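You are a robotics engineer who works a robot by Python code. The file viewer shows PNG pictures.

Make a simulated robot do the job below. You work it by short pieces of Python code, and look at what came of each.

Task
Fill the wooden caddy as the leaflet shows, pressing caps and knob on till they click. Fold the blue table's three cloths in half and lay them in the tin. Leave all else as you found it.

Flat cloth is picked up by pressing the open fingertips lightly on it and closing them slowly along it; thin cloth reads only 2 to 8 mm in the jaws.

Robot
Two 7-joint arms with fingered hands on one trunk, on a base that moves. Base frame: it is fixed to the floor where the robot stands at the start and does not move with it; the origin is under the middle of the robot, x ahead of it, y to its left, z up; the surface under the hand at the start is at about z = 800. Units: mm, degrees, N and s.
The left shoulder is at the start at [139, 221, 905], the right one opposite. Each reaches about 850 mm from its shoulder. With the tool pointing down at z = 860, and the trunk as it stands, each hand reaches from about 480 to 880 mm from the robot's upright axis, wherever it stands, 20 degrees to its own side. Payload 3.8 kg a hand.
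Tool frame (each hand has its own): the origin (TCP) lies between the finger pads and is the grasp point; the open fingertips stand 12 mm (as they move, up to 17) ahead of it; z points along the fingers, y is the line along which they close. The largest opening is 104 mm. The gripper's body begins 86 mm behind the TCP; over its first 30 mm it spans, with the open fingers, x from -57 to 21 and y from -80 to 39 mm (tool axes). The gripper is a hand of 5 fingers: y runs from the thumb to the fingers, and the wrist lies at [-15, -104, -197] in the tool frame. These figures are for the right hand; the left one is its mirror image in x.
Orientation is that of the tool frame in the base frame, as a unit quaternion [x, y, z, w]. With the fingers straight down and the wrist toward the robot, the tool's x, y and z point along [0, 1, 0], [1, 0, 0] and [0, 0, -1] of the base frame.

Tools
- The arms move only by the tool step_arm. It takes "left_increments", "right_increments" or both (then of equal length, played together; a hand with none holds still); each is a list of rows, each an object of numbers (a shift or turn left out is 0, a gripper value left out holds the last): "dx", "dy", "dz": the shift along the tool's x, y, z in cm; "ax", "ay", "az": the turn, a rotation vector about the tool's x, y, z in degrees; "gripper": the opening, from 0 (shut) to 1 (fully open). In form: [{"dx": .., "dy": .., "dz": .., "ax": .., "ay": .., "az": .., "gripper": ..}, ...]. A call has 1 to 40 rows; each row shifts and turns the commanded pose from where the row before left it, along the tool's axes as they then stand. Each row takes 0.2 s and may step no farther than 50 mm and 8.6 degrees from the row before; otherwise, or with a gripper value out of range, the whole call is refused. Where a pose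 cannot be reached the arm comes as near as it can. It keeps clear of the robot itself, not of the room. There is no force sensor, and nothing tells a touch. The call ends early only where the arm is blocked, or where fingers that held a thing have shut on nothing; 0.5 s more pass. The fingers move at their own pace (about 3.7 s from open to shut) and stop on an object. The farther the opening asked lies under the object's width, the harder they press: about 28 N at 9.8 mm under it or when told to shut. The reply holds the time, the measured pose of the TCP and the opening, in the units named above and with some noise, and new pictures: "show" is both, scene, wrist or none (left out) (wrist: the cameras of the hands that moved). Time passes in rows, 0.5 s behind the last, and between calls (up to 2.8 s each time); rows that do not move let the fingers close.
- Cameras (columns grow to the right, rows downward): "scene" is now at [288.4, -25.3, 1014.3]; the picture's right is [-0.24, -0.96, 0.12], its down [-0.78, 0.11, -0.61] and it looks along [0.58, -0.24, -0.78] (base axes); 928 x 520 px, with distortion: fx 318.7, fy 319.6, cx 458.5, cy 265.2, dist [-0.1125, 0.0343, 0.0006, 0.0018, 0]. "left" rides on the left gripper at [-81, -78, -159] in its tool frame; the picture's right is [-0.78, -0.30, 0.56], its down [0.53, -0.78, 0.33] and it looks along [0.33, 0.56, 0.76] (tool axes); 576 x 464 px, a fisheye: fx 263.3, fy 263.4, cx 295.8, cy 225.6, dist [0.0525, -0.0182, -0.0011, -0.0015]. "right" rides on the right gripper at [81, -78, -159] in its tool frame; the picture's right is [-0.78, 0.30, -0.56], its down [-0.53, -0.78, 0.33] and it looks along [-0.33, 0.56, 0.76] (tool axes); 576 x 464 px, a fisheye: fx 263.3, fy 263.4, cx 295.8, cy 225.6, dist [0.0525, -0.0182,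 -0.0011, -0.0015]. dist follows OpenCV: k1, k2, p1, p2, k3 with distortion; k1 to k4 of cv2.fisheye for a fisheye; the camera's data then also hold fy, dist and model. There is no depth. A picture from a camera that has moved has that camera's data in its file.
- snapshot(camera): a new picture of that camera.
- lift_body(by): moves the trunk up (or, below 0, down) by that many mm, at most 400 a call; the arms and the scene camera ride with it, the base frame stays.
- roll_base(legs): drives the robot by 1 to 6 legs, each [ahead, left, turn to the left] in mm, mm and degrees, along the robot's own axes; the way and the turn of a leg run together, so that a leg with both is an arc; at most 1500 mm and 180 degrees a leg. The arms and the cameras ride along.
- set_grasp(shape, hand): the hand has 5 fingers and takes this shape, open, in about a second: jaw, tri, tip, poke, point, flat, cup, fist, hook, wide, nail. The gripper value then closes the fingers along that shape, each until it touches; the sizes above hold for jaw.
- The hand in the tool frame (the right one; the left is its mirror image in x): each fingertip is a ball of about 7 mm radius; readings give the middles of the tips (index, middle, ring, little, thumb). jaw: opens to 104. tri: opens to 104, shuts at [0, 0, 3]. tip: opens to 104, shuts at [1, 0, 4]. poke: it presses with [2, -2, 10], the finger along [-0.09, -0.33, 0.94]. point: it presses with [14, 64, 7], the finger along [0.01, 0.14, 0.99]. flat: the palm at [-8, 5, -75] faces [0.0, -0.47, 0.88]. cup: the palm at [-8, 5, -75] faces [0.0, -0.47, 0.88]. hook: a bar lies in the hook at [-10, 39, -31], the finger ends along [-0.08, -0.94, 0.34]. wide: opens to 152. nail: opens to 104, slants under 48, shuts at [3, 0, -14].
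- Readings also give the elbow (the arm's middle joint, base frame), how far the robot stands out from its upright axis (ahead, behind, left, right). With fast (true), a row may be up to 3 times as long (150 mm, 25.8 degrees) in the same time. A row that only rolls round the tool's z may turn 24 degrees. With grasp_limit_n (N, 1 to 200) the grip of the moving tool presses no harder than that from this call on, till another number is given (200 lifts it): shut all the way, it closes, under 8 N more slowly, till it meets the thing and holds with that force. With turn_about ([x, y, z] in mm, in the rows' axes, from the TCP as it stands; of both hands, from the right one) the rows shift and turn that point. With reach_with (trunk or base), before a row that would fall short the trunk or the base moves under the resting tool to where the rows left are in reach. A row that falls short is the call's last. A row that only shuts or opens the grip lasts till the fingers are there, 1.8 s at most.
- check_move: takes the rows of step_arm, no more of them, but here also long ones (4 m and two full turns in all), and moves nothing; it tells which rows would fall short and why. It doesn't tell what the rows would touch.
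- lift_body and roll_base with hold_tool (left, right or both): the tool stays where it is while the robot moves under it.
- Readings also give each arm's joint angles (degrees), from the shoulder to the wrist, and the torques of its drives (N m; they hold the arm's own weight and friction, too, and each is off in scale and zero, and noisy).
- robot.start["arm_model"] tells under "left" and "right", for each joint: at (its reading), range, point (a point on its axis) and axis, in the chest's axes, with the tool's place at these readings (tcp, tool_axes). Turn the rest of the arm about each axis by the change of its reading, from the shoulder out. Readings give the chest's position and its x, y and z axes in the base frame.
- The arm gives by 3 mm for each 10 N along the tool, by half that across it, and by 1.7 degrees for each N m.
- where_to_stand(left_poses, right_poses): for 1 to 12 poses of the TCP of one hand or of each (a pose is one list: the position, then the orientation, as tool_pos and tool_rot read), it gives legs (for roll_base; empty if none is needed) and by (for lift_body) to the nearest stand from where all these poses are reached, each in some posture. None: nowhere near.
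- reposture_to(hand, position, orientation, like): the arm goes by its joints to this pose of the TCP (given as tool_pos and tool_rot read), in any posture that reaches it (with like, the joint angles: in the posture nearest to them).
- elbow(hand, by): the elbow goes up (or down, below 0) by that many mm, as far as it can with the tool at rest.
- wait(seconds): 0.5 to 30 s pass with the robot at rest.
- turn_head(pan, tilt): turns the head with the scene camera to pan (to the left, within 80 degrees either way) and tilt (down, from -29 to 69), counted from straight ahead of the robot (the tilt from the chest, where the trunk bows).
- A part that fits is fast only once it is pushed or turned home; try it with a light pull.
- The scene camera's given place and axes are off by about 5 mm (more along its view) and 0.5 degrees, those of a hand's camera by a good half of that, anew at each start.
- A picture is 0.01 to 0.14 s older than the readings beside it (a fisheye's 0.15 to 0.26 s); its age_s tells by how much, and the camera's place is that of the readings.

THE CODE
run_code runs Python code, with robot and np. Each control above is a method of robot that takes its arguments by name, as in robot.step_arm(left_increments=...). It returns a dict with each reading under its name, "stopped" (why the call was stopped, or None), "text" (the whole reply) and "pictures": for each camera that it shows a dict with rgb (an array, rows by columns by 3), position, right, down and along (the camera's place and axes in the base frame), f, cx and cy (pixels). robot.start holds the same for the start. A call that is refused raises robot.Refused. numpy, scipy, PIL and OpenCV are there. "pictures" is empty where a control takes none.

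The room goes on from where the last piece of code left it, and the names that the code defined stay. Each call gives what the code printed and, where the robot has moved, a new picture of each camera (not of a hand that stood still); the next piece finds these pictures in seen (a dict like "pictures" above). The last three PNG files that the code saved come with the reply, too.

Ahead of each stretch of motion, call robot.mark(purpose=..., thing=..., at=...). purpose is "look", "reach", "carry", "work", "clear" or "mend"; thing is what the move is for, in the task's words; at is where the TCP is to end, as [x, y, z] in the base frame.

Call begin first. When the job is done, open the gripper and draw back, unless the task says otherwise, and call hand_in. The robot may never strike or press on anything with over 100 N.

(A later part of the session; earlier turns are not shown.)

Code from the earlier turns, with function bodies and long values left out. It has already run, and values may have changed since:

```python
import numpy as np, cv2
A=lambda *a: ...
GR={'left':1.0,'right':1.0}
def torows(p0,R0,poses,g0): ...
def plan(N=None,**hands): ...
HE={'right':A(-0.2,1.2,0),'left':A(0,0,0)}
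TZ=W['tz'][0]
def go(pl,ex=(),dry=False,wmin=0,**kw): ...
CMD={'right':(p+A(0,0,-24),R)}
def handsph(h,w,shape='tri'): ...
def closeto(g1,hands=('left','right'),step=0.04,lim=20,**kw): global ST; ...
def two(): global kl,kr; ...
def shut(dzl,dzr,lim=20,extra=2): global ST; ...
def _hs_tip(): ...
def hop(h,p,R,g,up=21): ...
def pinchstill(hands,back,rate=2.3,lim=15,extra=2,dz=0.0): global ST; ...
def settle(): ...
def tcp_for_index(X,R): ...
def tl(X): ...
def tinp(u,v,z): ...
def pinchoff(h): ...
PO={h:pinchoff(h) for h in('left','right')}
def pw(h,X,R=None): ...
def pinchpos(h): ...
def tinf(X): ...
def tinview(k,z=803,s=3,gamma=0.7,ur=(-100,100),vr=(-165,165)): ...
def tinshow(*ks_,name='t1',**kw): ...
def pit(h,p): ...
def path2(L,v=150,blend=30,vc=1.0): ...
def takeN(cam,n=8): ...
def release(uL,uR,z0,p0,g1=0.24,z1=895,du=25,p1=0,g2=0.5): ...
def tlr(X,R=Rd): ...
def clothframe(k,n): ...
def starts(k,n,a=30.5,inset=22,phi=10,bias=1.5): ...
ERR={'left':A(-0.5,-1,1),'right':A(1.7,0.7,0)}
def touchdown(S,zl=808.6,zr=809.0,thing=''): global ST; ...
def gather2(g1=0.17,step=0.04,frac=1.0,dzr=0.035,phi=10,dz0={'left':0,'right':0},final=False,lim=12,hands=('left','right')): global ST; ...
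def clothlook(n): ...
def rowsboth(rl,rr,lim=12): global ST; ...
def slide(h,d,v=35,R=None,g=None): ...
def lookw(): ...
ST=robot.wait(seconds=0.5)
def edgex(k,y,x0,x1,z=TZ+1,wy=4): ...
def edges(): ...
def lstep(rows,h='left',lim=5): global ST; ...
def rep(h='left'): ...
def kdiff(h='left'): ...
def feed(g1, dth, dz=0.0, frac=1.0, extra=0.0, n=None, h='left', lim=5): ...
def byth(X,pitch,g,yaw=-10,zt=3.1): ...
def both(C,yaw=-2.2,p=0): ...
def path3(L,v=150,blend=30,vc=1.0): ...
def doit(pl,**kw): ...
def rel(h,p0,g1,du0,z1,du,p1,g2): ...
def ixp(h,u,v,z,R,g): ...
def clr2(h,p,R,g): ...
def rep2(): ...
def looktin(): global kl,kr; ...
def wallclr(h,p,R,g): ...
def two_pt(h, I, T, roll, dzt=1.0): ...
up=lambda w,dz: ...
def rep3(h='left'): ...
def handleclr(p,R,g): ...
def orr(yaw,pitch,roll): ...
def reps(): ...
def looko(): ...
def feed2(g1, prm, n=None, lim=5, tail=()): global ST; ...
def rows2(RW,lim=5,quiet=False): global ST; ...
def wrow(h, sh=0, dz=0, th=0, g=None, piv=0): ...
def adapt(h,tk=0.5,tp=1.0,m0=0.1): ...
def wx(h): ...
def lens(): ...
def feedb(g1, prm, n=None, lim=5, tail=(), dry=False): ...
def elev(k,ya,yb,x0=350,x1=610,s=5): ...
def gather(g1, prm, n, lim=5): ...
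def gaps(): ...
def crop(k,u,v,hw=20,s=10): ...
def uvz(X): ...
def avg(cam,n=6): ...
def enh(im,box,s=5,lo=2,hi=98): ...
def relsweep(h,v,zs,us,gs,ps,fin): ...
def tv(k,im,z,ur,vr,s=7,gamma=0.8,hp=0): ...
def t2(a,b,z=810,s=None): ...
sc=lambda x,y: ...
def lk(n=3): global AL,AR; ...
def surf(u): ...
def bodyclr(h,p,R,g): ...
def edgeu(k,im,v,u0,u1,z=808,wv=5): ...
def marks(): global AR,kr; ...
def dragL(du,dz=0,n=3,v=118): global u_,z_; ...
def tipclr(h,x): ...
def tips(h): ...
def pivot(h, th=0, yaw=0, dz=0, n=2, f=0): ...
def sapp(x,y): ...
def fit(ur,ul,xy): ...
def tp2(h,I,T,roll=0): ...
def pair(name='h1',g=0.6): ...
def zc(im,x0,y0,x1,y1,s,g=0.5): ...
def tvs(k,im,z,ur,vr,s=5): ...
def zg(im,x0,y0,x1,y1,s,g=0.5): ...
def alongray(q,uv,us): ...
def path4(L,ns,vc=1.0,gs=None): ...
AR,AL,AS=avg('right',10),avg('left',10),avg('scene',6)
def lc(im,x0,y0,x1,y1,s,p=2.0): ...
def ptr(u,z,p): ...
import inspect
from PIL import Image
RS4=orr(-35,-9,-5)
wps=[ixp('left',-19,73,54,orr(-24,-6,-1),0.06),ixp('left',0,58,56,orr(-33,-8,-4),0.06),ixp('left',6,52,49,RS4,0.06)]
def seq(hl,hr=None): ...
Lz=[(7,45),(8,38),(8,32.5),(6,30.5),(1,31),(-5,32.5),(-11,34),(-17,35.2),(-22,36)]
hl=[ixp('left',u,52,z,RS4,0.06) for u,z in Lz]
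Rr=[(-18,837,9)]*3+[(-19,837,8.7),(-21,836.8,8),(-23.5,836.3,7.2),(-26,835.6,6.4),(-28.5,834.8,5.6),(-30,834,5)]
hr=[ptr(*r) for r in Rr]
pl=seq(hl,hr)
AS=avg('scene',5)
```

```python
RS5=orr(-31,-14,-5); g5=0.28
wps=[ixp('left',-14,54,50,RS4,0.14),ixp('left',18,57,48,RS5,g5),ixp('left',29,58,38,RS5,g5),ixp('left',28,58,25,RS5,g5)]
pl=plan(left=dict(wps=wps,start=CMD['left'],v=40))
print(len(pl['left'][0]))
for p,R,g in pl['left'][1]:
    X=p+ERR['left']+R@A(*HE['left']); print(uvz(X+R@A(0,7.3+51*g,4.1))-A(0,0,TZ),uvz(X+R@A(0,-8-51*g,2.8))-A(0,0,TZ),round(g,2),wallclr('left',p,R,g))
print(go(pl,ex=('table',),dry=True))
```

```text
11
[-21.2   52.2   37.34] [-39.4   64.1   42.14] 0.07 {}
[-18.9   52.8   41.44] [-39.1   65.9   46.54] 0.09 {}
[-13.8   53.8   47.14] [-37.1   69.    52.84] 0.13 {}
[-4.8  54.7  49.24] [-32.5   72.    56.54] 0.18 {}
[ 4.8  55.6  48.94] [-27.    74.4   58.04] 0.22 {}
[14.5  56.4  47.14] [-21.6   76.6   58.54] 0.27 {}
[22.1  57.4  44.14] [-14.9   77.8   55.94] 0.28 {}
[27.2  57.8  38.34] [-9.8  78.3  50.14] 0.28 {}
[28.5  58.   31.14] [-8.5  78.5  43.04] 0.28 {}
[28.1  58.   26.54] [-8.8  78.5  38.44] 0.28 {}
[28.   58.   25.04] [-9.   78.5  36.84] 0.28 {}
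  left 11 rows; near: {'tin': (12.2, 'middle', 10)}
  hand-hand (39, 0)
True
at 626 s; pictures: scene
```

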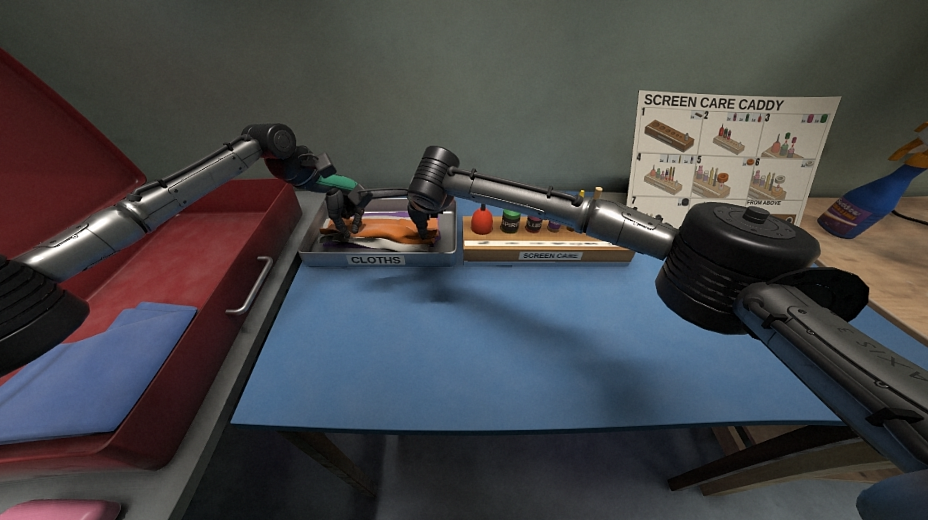

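```python
robot.mark(purpose='mend',thing='orange cloth',at=[float(x) for x in wps[-1][0]])
doit(pl); rep3(); lk(4)
Image.fromarray(np.vstack([zc(AR,110,50,290,200,6,0.7),zc(AL,200,170,380,320,6,0.7)])).save('z1.png')
```

```text
left 11 rows; near: {'tin': (12.2, 'middle', 10)}
  hand-hand (39, 0)
  left miss [ 1.    0.74 -1.76] [ 0.01 -0.2  -0.13]
  left [714.6 570.4 832.5] w 29.4 q [88.8, 25.0, -72.0, 39.3, 84.0, -68.6, -16.1] elb [360.0, 683.1, 1057.9]
  t 628.4 stopped None chest [36.5, 376.3, 1114.1]
left [array([30.6, 59.1, 23.5]), array([-7. , 79.2, 35. ])] miss [ 1.    0.74 -1.76] w 29.4 [ 1.  22.7  3.5] [  0.4 -21.4   2.6] [15.06, 1.21, 3.96, 1.5, 0.22, 0.67, 0.01]
at 628 s; pictures: scene, left, t1.png, z1.png
```

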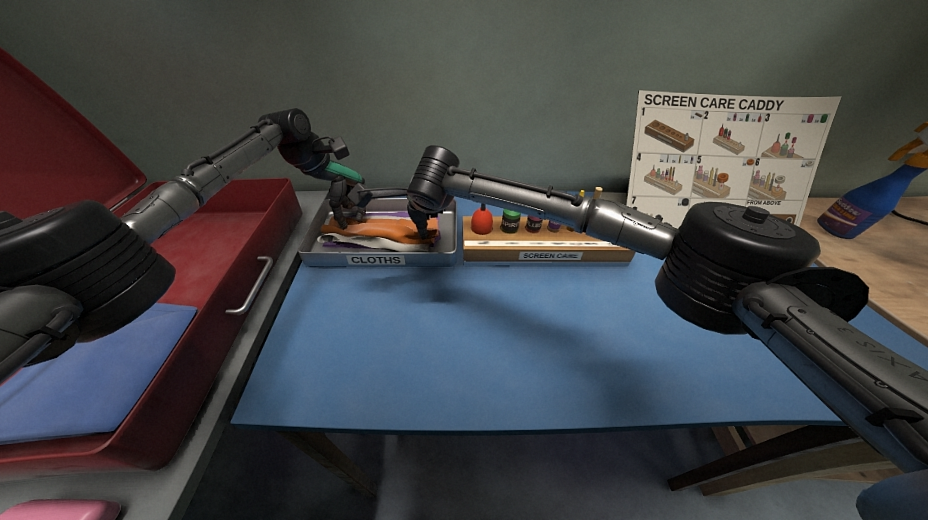

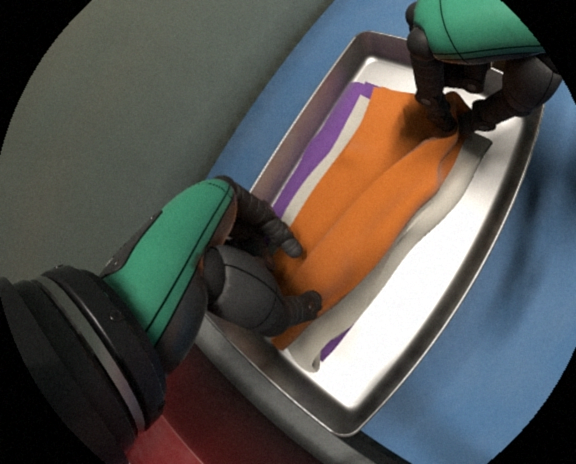

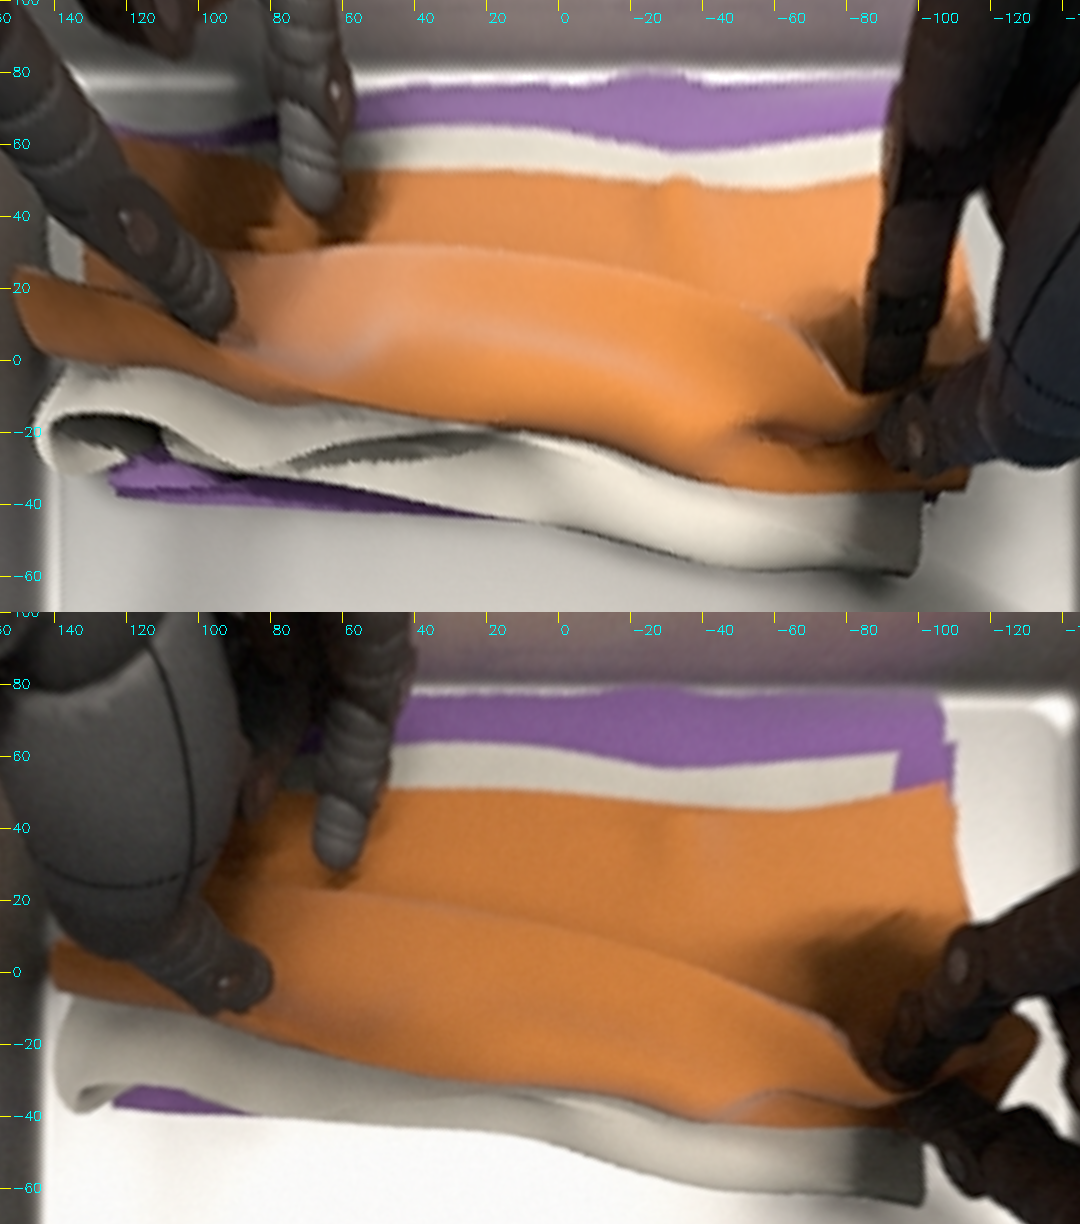

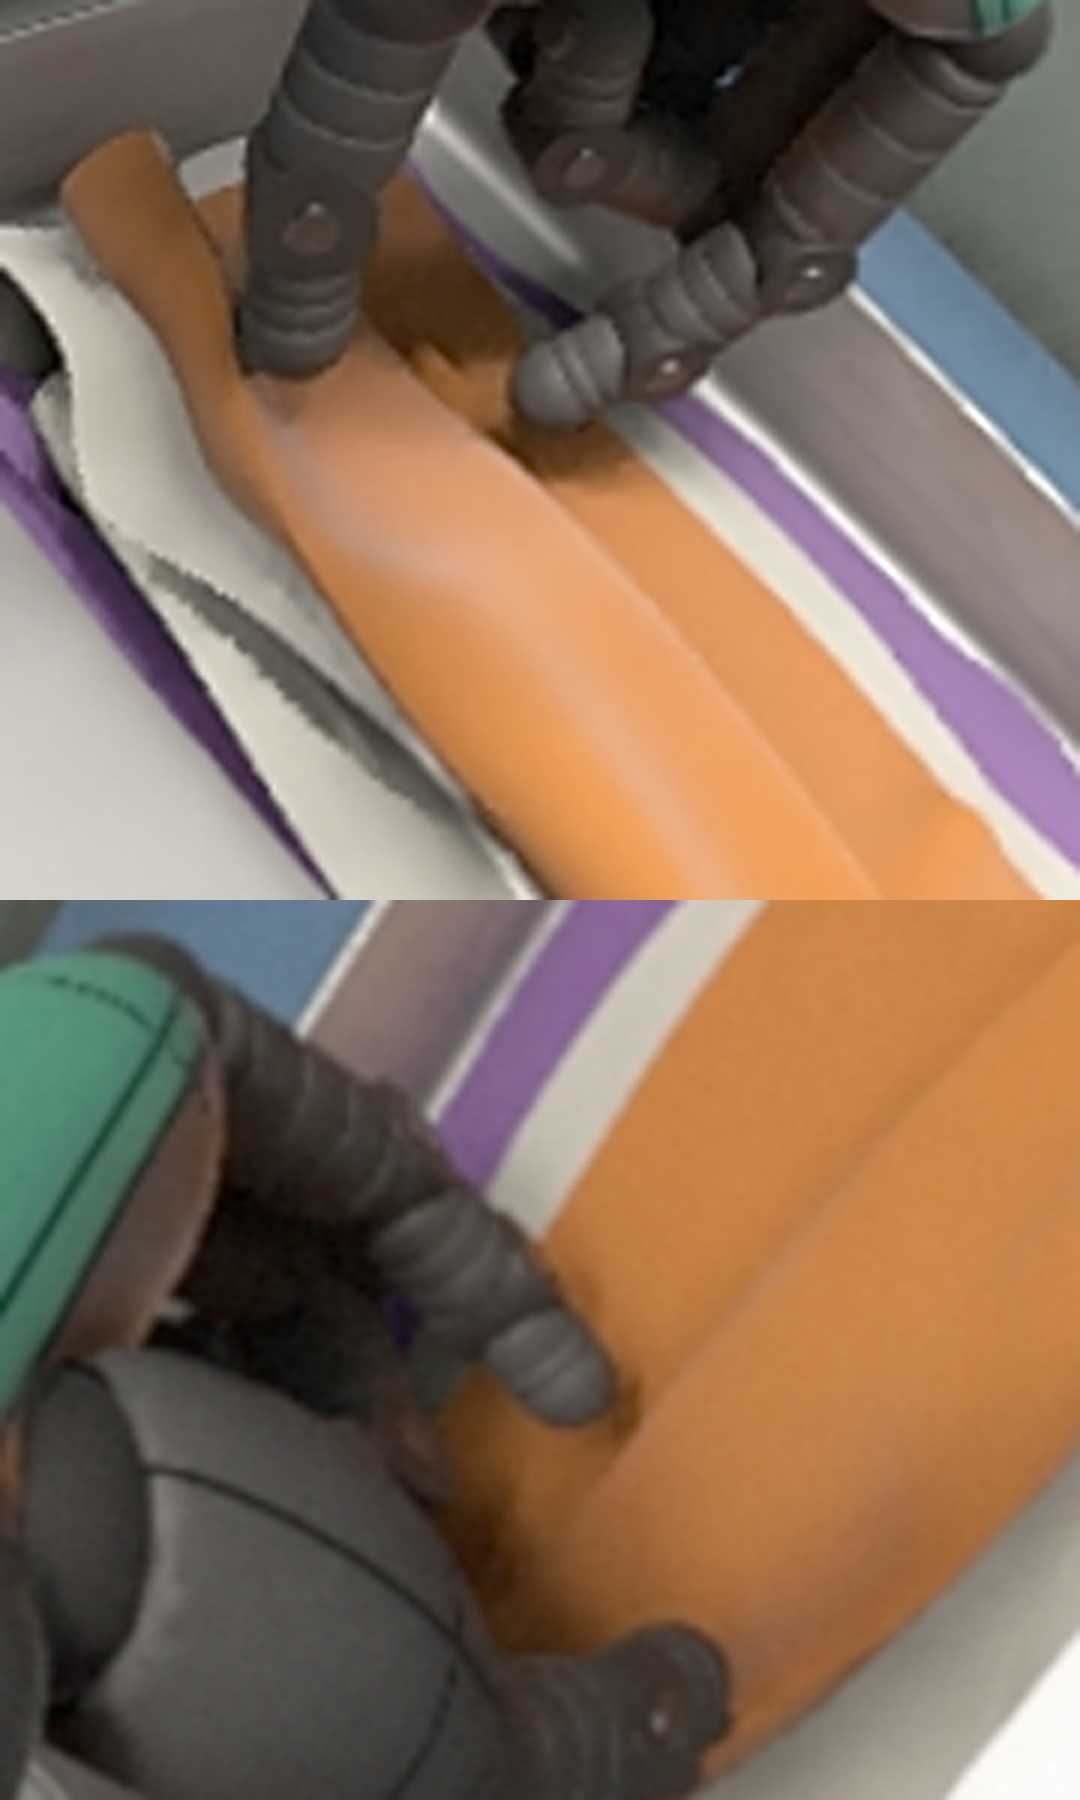

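```python
Lz=[(26,22),(22,20.2),(17,20),(11,21.5),(5,24.5),(-1,28.5),(-7,32),(-13,34.5),(-17,35.5)]
hl=[ixp('left',u,58,z,RS5,g5) for u,z in Lz]
pl=seq(hl)
print(wallclr('left',*hl[-1]))
if go(pl,ex=('table',),dry=True):
    robot.mark(purpose='mend',thing='orange cloth',at=[float(x) for x in hl[-1][0]])
    doit(pl); rep3(); gaps(); lk(4)
    Image.fromarray(np.vstack([zc(AR,80,50,260,200,6,0.7),zc(AL,220,190,400,340,6,0.7)])).save('z1.png')
    AS=avg('scene',4); Image.fromarray(zc(AS,290,180,470,280,6,0.6)).save('s1.png')
```

```text
{}
  left 9 rows; near: {'tin': (7.2, 'middle', 2)}
  hand-hand (45, 8)
  left 9 rows; near: {'tin': (7.2, 'middle', 2)}
  hand-hand (45, 8)
  left miss [ 0.77  0.91 -1.56] [ 0.08 -0.04  0.02]
  left [669.4 572.3 843.2] w 29.4 q [86.9, 38.2, -74.3, 63.4, 83.6, -68.9, -4.1] elb [331.2, 744.1, 1057.1]
  t 630.6 stopped None chest [35.9, 376.5, 1115.1]
left [array([-14.7,  59.3,  34.2]), array([-52.3,  79.3,  45.8])] miss [ 0.77  0.91 -1.56] w 29.4 [ 1.  22.7  3.5] [  0.4 -21.4   2.6] [13.79, 1.94, 6.01, 1.07, 0.22, 0.55, 0.03]
left gap 44.1 w 29.4 [ 1.  22.7  3.5] [  0.4 -21.4   2.6]
right gap 14.8 w 2.4 [2.7 7.2 3.5] [-1.1 -7.   2.1]
at 631 s; pictures: scene, left, t1.png, z1.png, s1.png
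```

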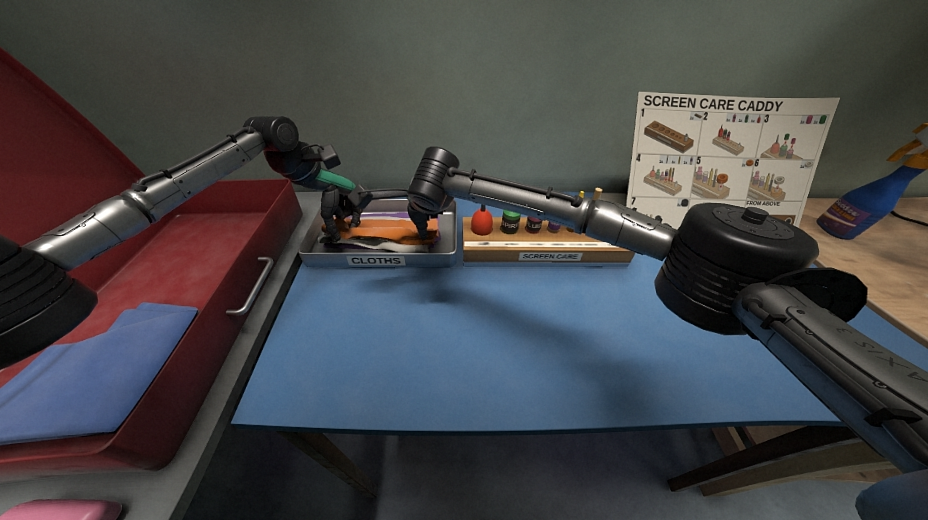

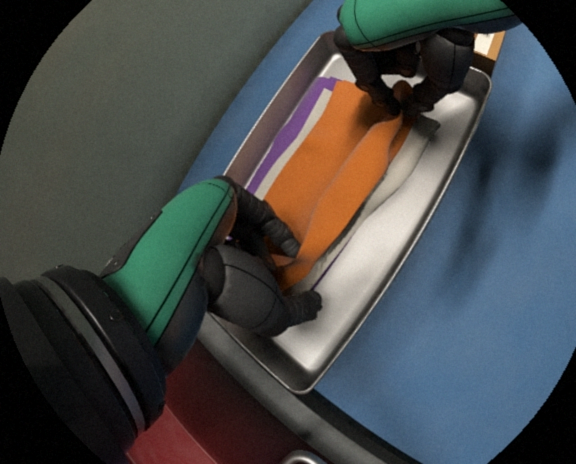

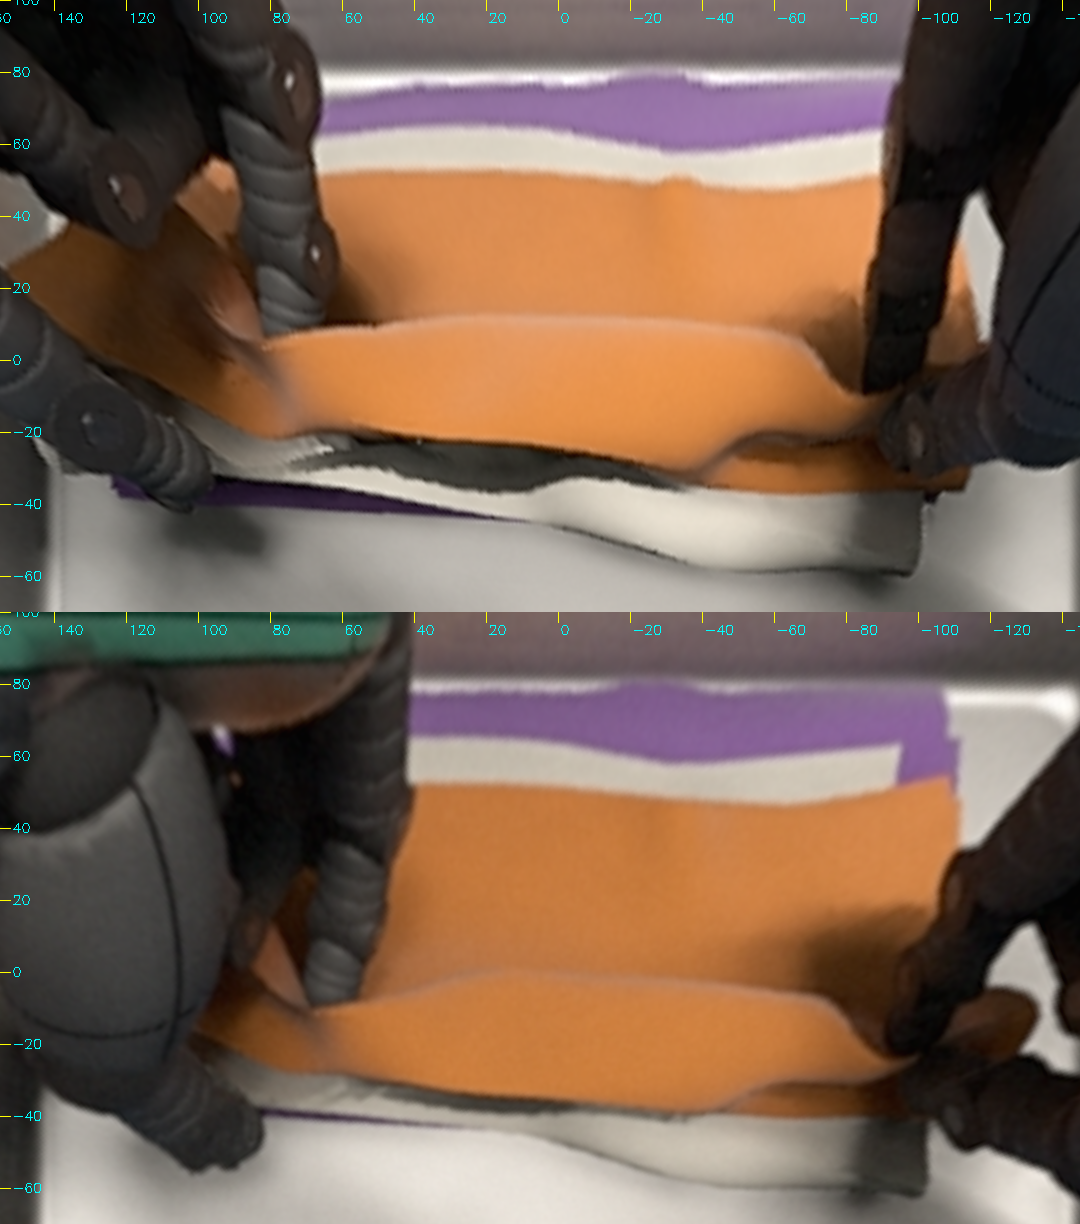

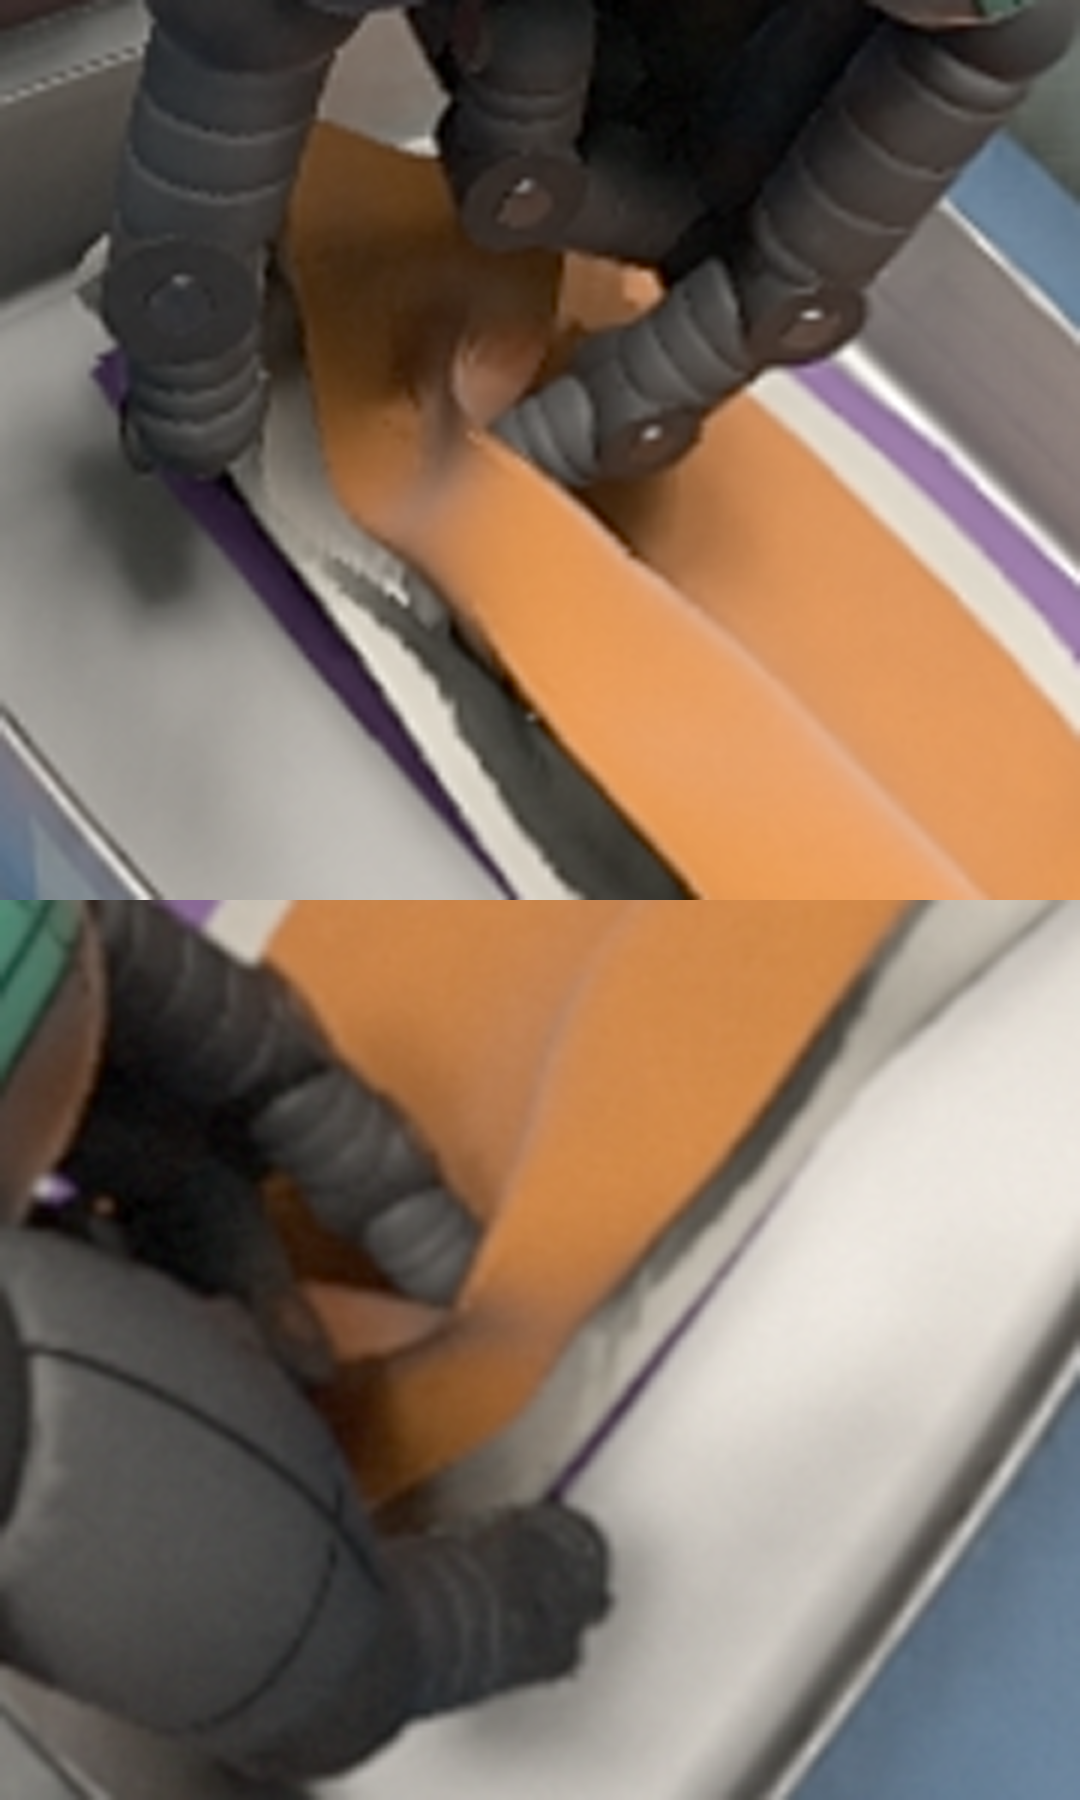

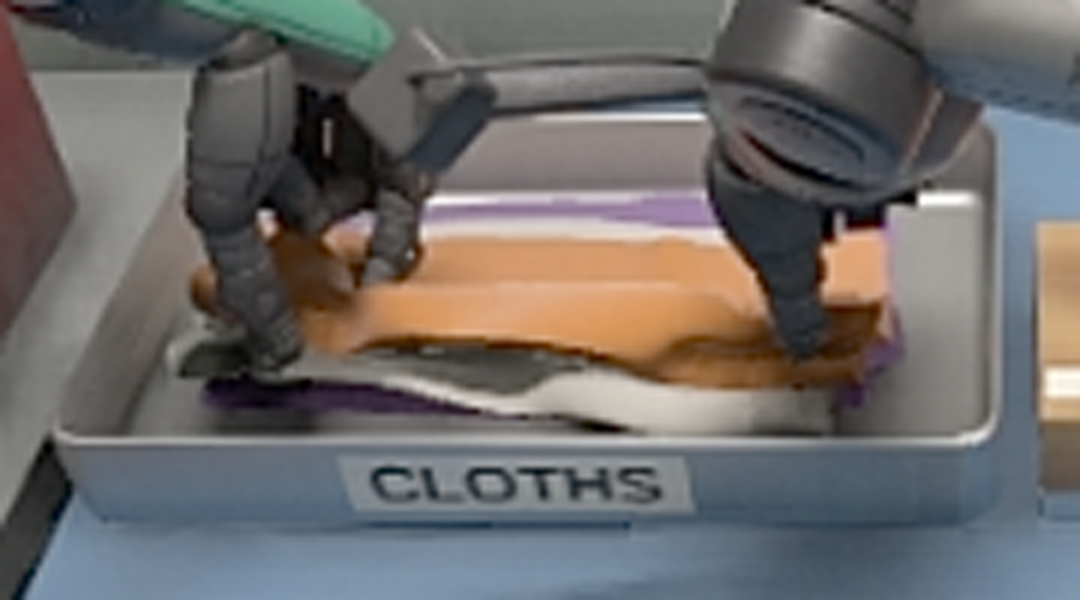

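```python
Lz=[(-19,59,35.5),(-23,61,35.8),(-27,63.5,36),(-30.5,66,36),(-32,67,36)]
hl=[ixp('left',u,v,z,RS5,g5) for u,v,z in Lz]
pl=seq(hl)
print(wallclr('left',*hl[-1]))
if go(pl,ex=('table',),dry=True) and min([x[0] for x in wallclr('left',*hl[-1]).values()]+[20])>4:
    robot.mark(purpose='mend',thing='orange cloth',at=[float(x) for x in hl[-1][0]])
    doit(pl); rep3(); gaps(); lk(4)
    Image.fromarray(np.vstack([zc(AR,60,50,240,200,6,0.7),zc(AL,220,190,400,340,6,0.7)])).save('z1.png')
    AS=avg('scene',4); Image.fromarray(zc(AS,290,180,470,280,6,0.6)).save('s1.png')
```

```text
{'front': (12.9, 'thumb')}
  left 5 rows; near: {'tin': (9.6, 'thumb', 3)}
  hand-hand (44, 3)
  left 5 rows; near: {'tin': (9.6, 'thumb', 3)}
  hand-hand (44, 3)
  left miss [ 1.21  0.54 -2.26] [0.02 0.06 0.03]
  left [655.2 581.5 843. ] w 29.4 q [85.9, 42.0, -73.9, 68.8, 83.4, -68.9, -2.6] elb [319.8, 761.0, 1055.9]
  t 631.9 stopped None chest [36.1, 376.4, 1115.1]
left [array([-29.3,  67.9,  33.9]), array([-66.8,  88. ,  45.6])] miss [ 1.21  0.54 -2.26] w 29.4 [ 1.  22.7  3.5] [  0.4 -21.4   2.6] [13.41, 2.82, 6.61, 1.19, 0.25, 0.56, 0.03]
left gap 44.1 w 29.4 [ 1.  22.7  3.5] [  0.4 -21.4   2.6]
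right gap 14.8 w 2.4 [2.7 7.2 3.5] [-1.1 -7.   2.1]
at 632 s; pictures: scene, left, t1.png, z1.png, s1.png
```

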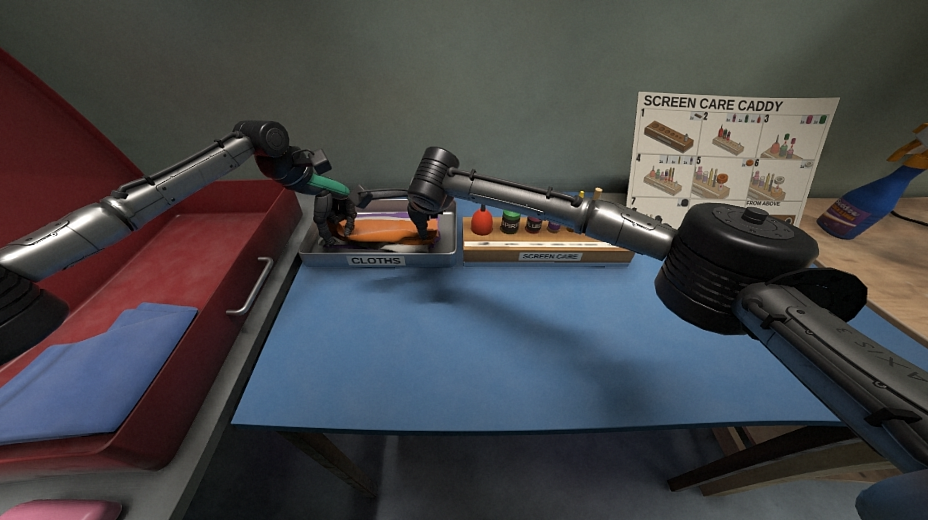

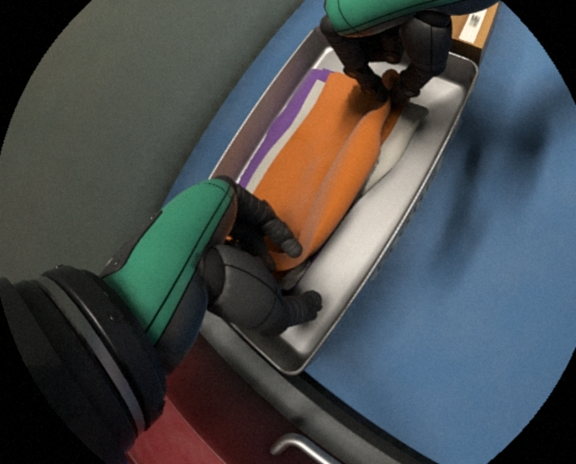

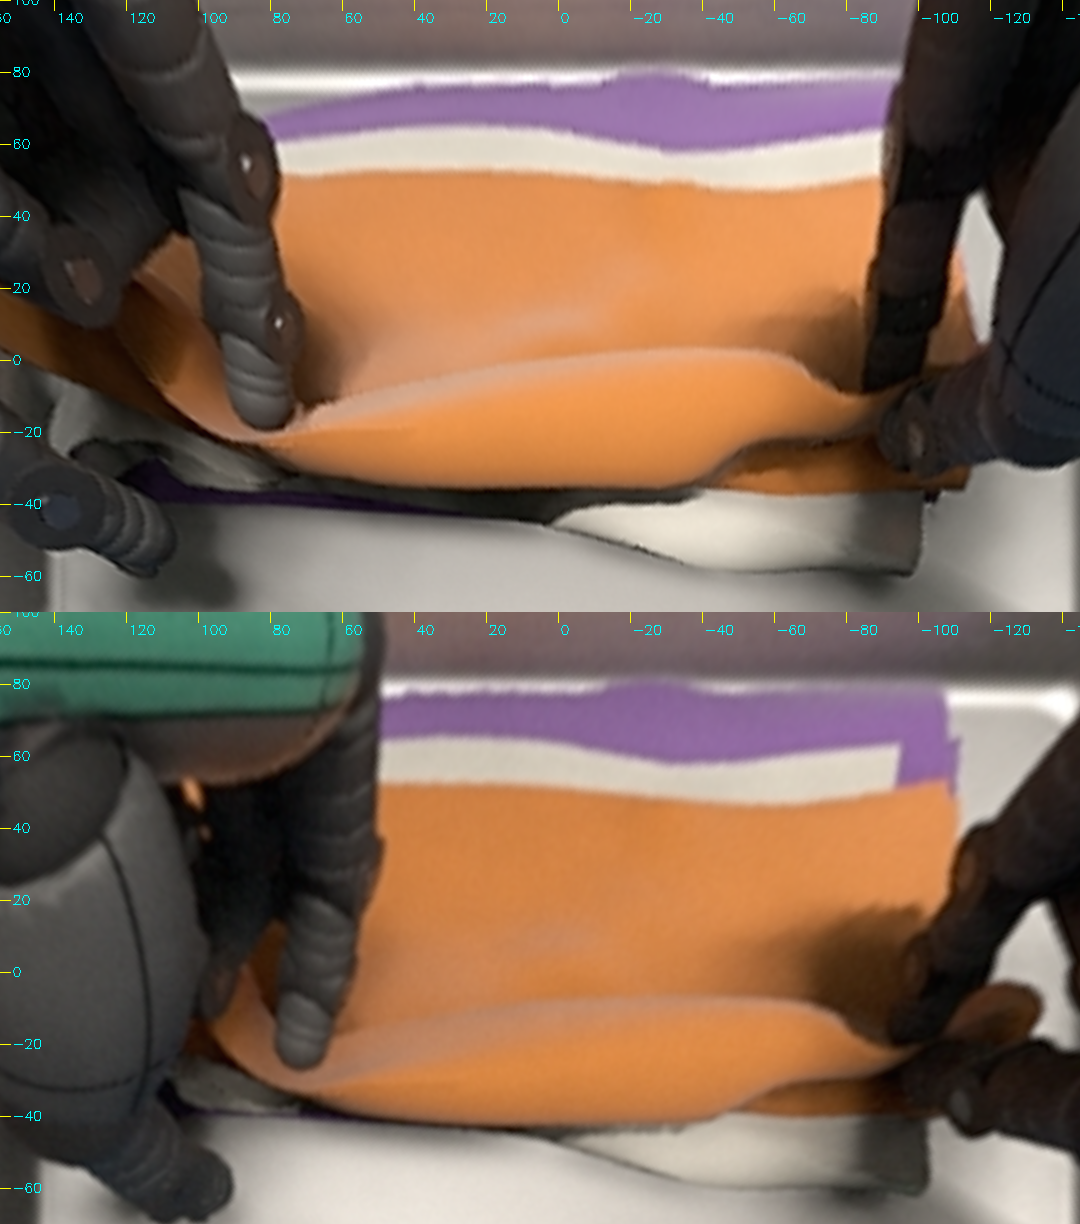

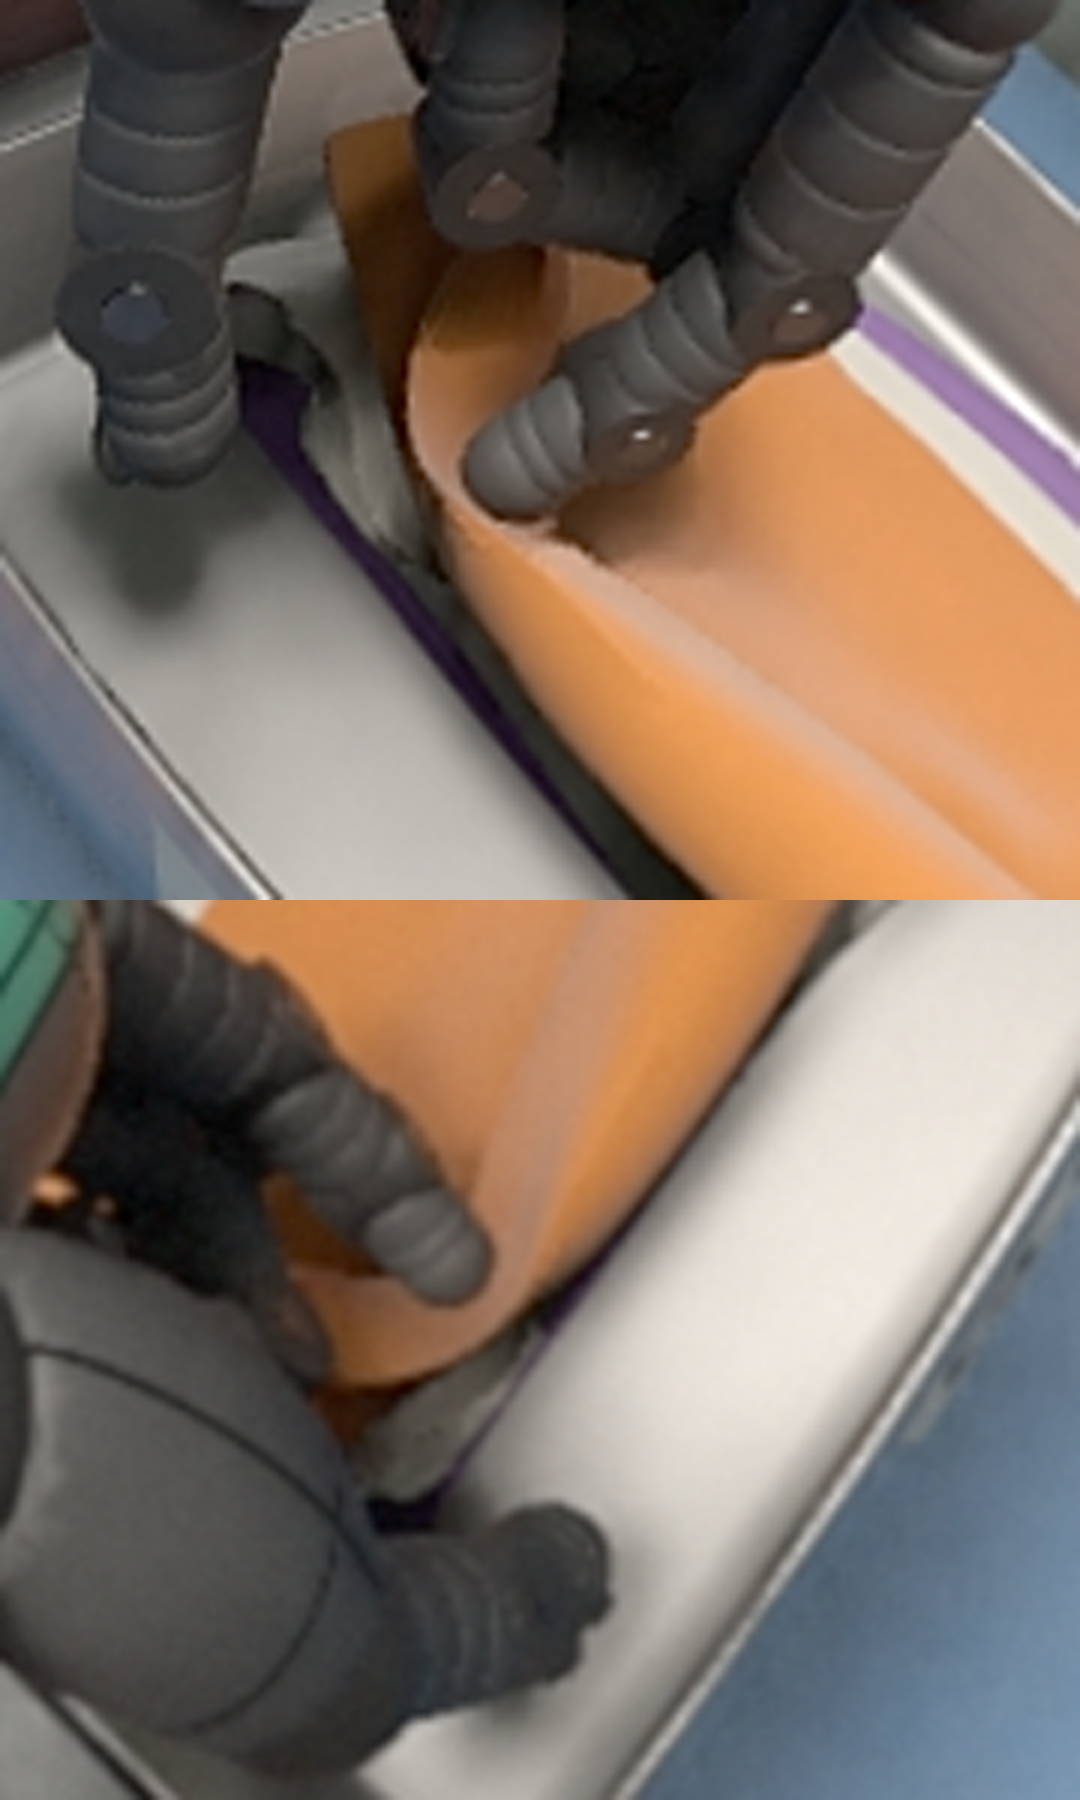

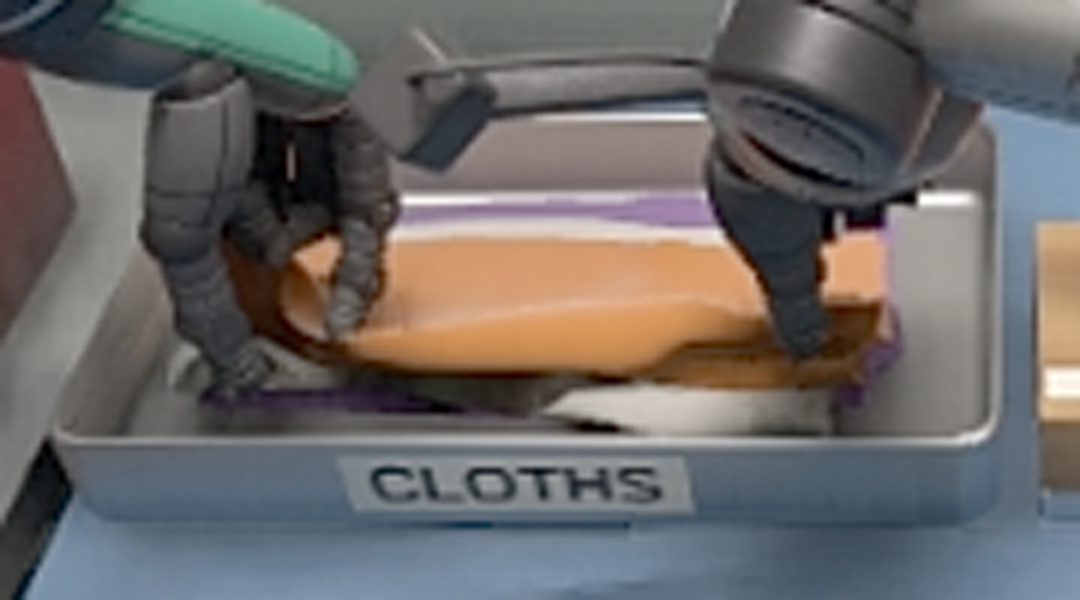

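```python
def sphl(h,p,R,g,zmax=875):
    nm,C,r=handsph(h,g*103,'tip'); X=p+ERR[h]+R@A(*HE[h])+C@R.T
    for n,x,rr in zip(nm,X,r):
        if x[2]-rr<zmax: print('  ',n,uvz(x),rr)
sphl('left',*CMD['left'],g5,862)
Lz=[(-31,70,36,-29,0.28),(-30,76,36,-26,0.26),(-28.5,83,36,-22,0.23),(-27,90,36,-18,0.2),(-26,97,36,-15,0.2),(-26,103,36,-13,0.2),(-27,107,36,-12,0.2),(-28,108,36,-12,0.2)]
hl=[ixp('left',u,v,z,orr(y,-14,-5),g) for u,v,z,y,g in Lz]
pl=seq(hl)
for q in hl: print(wallclr('left',*q))
sphl('left',*hl[-1],862)
print(go(pl,ex=('table',),dry=True))
```

```text
index [-17.3  51.5 869. ] 8.3
   index [-19.6  52.4 864.5] 8.1
   index [-21.9  53.4 859.9] 7.9
   index [-24.1  54.4 855.4] 7.7
   index [-26.4  55.4 850.9] 7.5
   index [-26.4  55.4 850.9] 7.5
   index [-29.6  56.8 846. ] 7.166666666666667
   index [-32.8  58.2 841. ] 6.833333333333333
   index [-36.   59.7 836.1] 6.5
   thumb [-74.8  92.7 870.4] 9.0
   thumb [-74.8  92.7 870.4] 9.0
   thumb [-73.5  91.4 864.6] 8.575
   thumb [-72.2  90.1 858.9] 8.15
   thumb [-70.9  88.8 853.1] 7.725
   thumb [-69.6  87.5 847.3] 7.3
{'front': (13.1, 'thumb')}
{'front': (14.6, 'thumb')}
{'front': (17.2, 'thumb')}
{}
{}
{}
{'front': (19.6, 'thumb')}
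{'front': (18.6, 'thumb')}
   index [ -8.2  97.9 868.6] 8.3
   index [-10.9  98.1 864.1] 8.1
   index [-13.6  98.4 859.6] 7.9
   index [-16.2  98.6 855.1] 7.7
   index [-18.9  98.8 850.6] 7.5
   index [-18.9  98.8 850.6] 7.5
   index [-22.4  99.1 845.8] 7.166666666666667
   index [-25.9  99.4 840.9] 6.833333333333333
   index [-29.4  99.8 836.1] 6.5
   thumb [-69.9 117.2 868.6] 9.0
   thumb [-69.9 117.2 868.6] 9.0
   thumb [-68.  116.3 862.8] 8.575
   thumb [-66.1 115.5 857. ] 8.15
   thumb [-64.3 114.6 851.1] 7.725
   thumb [-62.4 113.8 845.3] 7.3
  left 8 rows; near: {'tin': (9.6, 'thumb', 0)}
  hand-hand (45, 0)
True
at 632 s; pictures: scene
```

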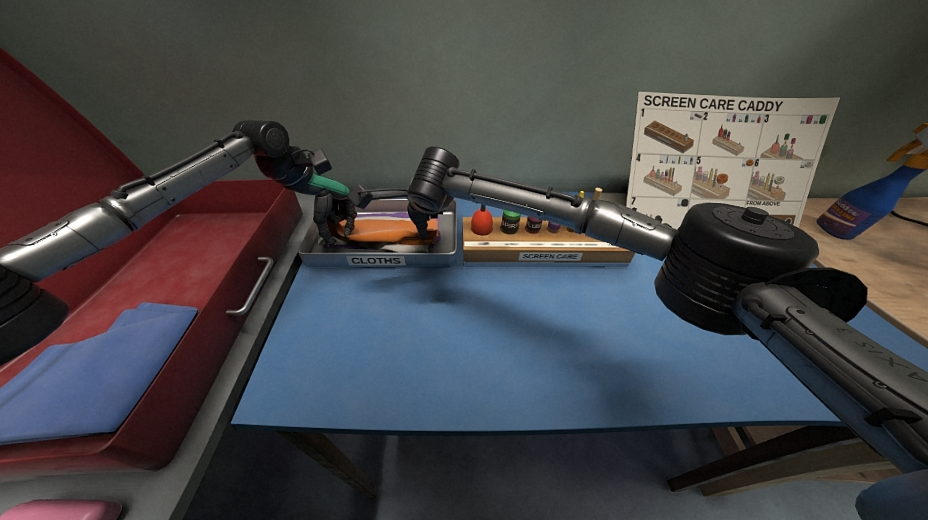

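```python
Lz=[(-30.5,69,36,-30,0.28),(-27.5,74,35.5,-27,0.26),(-24.5,81,35,-24,0.23),(-22.5,88,35,-20,0.2),(-22,95,35,-17,0.2),(-22.5,101,35.5,-15,0.2),(-24,105,36,-14,0.2),(-25,106,36,-14,0.2)]
hl=[ixp('left',u,v,z,orr(y,-14,-5),g) for u,v,z,y,g in Lz]
pl=seq(hl)
if go(pl,ex=('table',),dry=True):
    robot.mark(purpose='mend',thing='orange cloth',at=[float(x) for x in hl[-1][0]])
    doit(pl); rep3(); gaps(); lk(4)
    Image.fromarray(np.vstack([zc(AR,50,30,230,180,6,0.7),zc(AL,220,190,400,340,6,0.7)])).save('z1.png')
    AS=avg('scene',4); Image.fromarray(zc(AS,290,180,470,280,6,0.6)).save('s1.png')
```

```text
left 8 rows; near: {'tin': (9.6, 'thumb', 0)}
  hand-hand (45, 0)
  left 8 rows; near: {'tin': (9.6, 'thumb', 0)}
  hand-hand (45, 0)
  left miss [ 0.79  1.04 -1.57] [0.25 0.18 0.  ]
  left [664.3 614.6 842.7] w 19.9 q [85.8, 45.0, -74.2, 70.0, 77.5, -68.0, 13.9] elb [311.2, 773.8, 1057.1]
  t 633.9 stopped None chest [36.1, 376.4, 1115.1]
left [array([-23.9, 106.1,  33.7]), array([-58.5, 114.2,  45.1])] miss [ 0.79  1.04 -1.57] w 19.9 [-0.9 18.2  4.7] [ -0.2 -19.    2.3] [13.21, 3.22, 6.37, 1.17, -0.04, 0.58, 0.03]
left gap 37.3 w 19.9 [-0.9 18.2  4.7] [ -0.2 -19.    2.3]
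right gap 14.8 w 2.4 [2.7 7.2 3.5] [-1.1 -7.   2.1]
at 634 s; pictures: scene, left, t1.png, z1.png, s1.png
```

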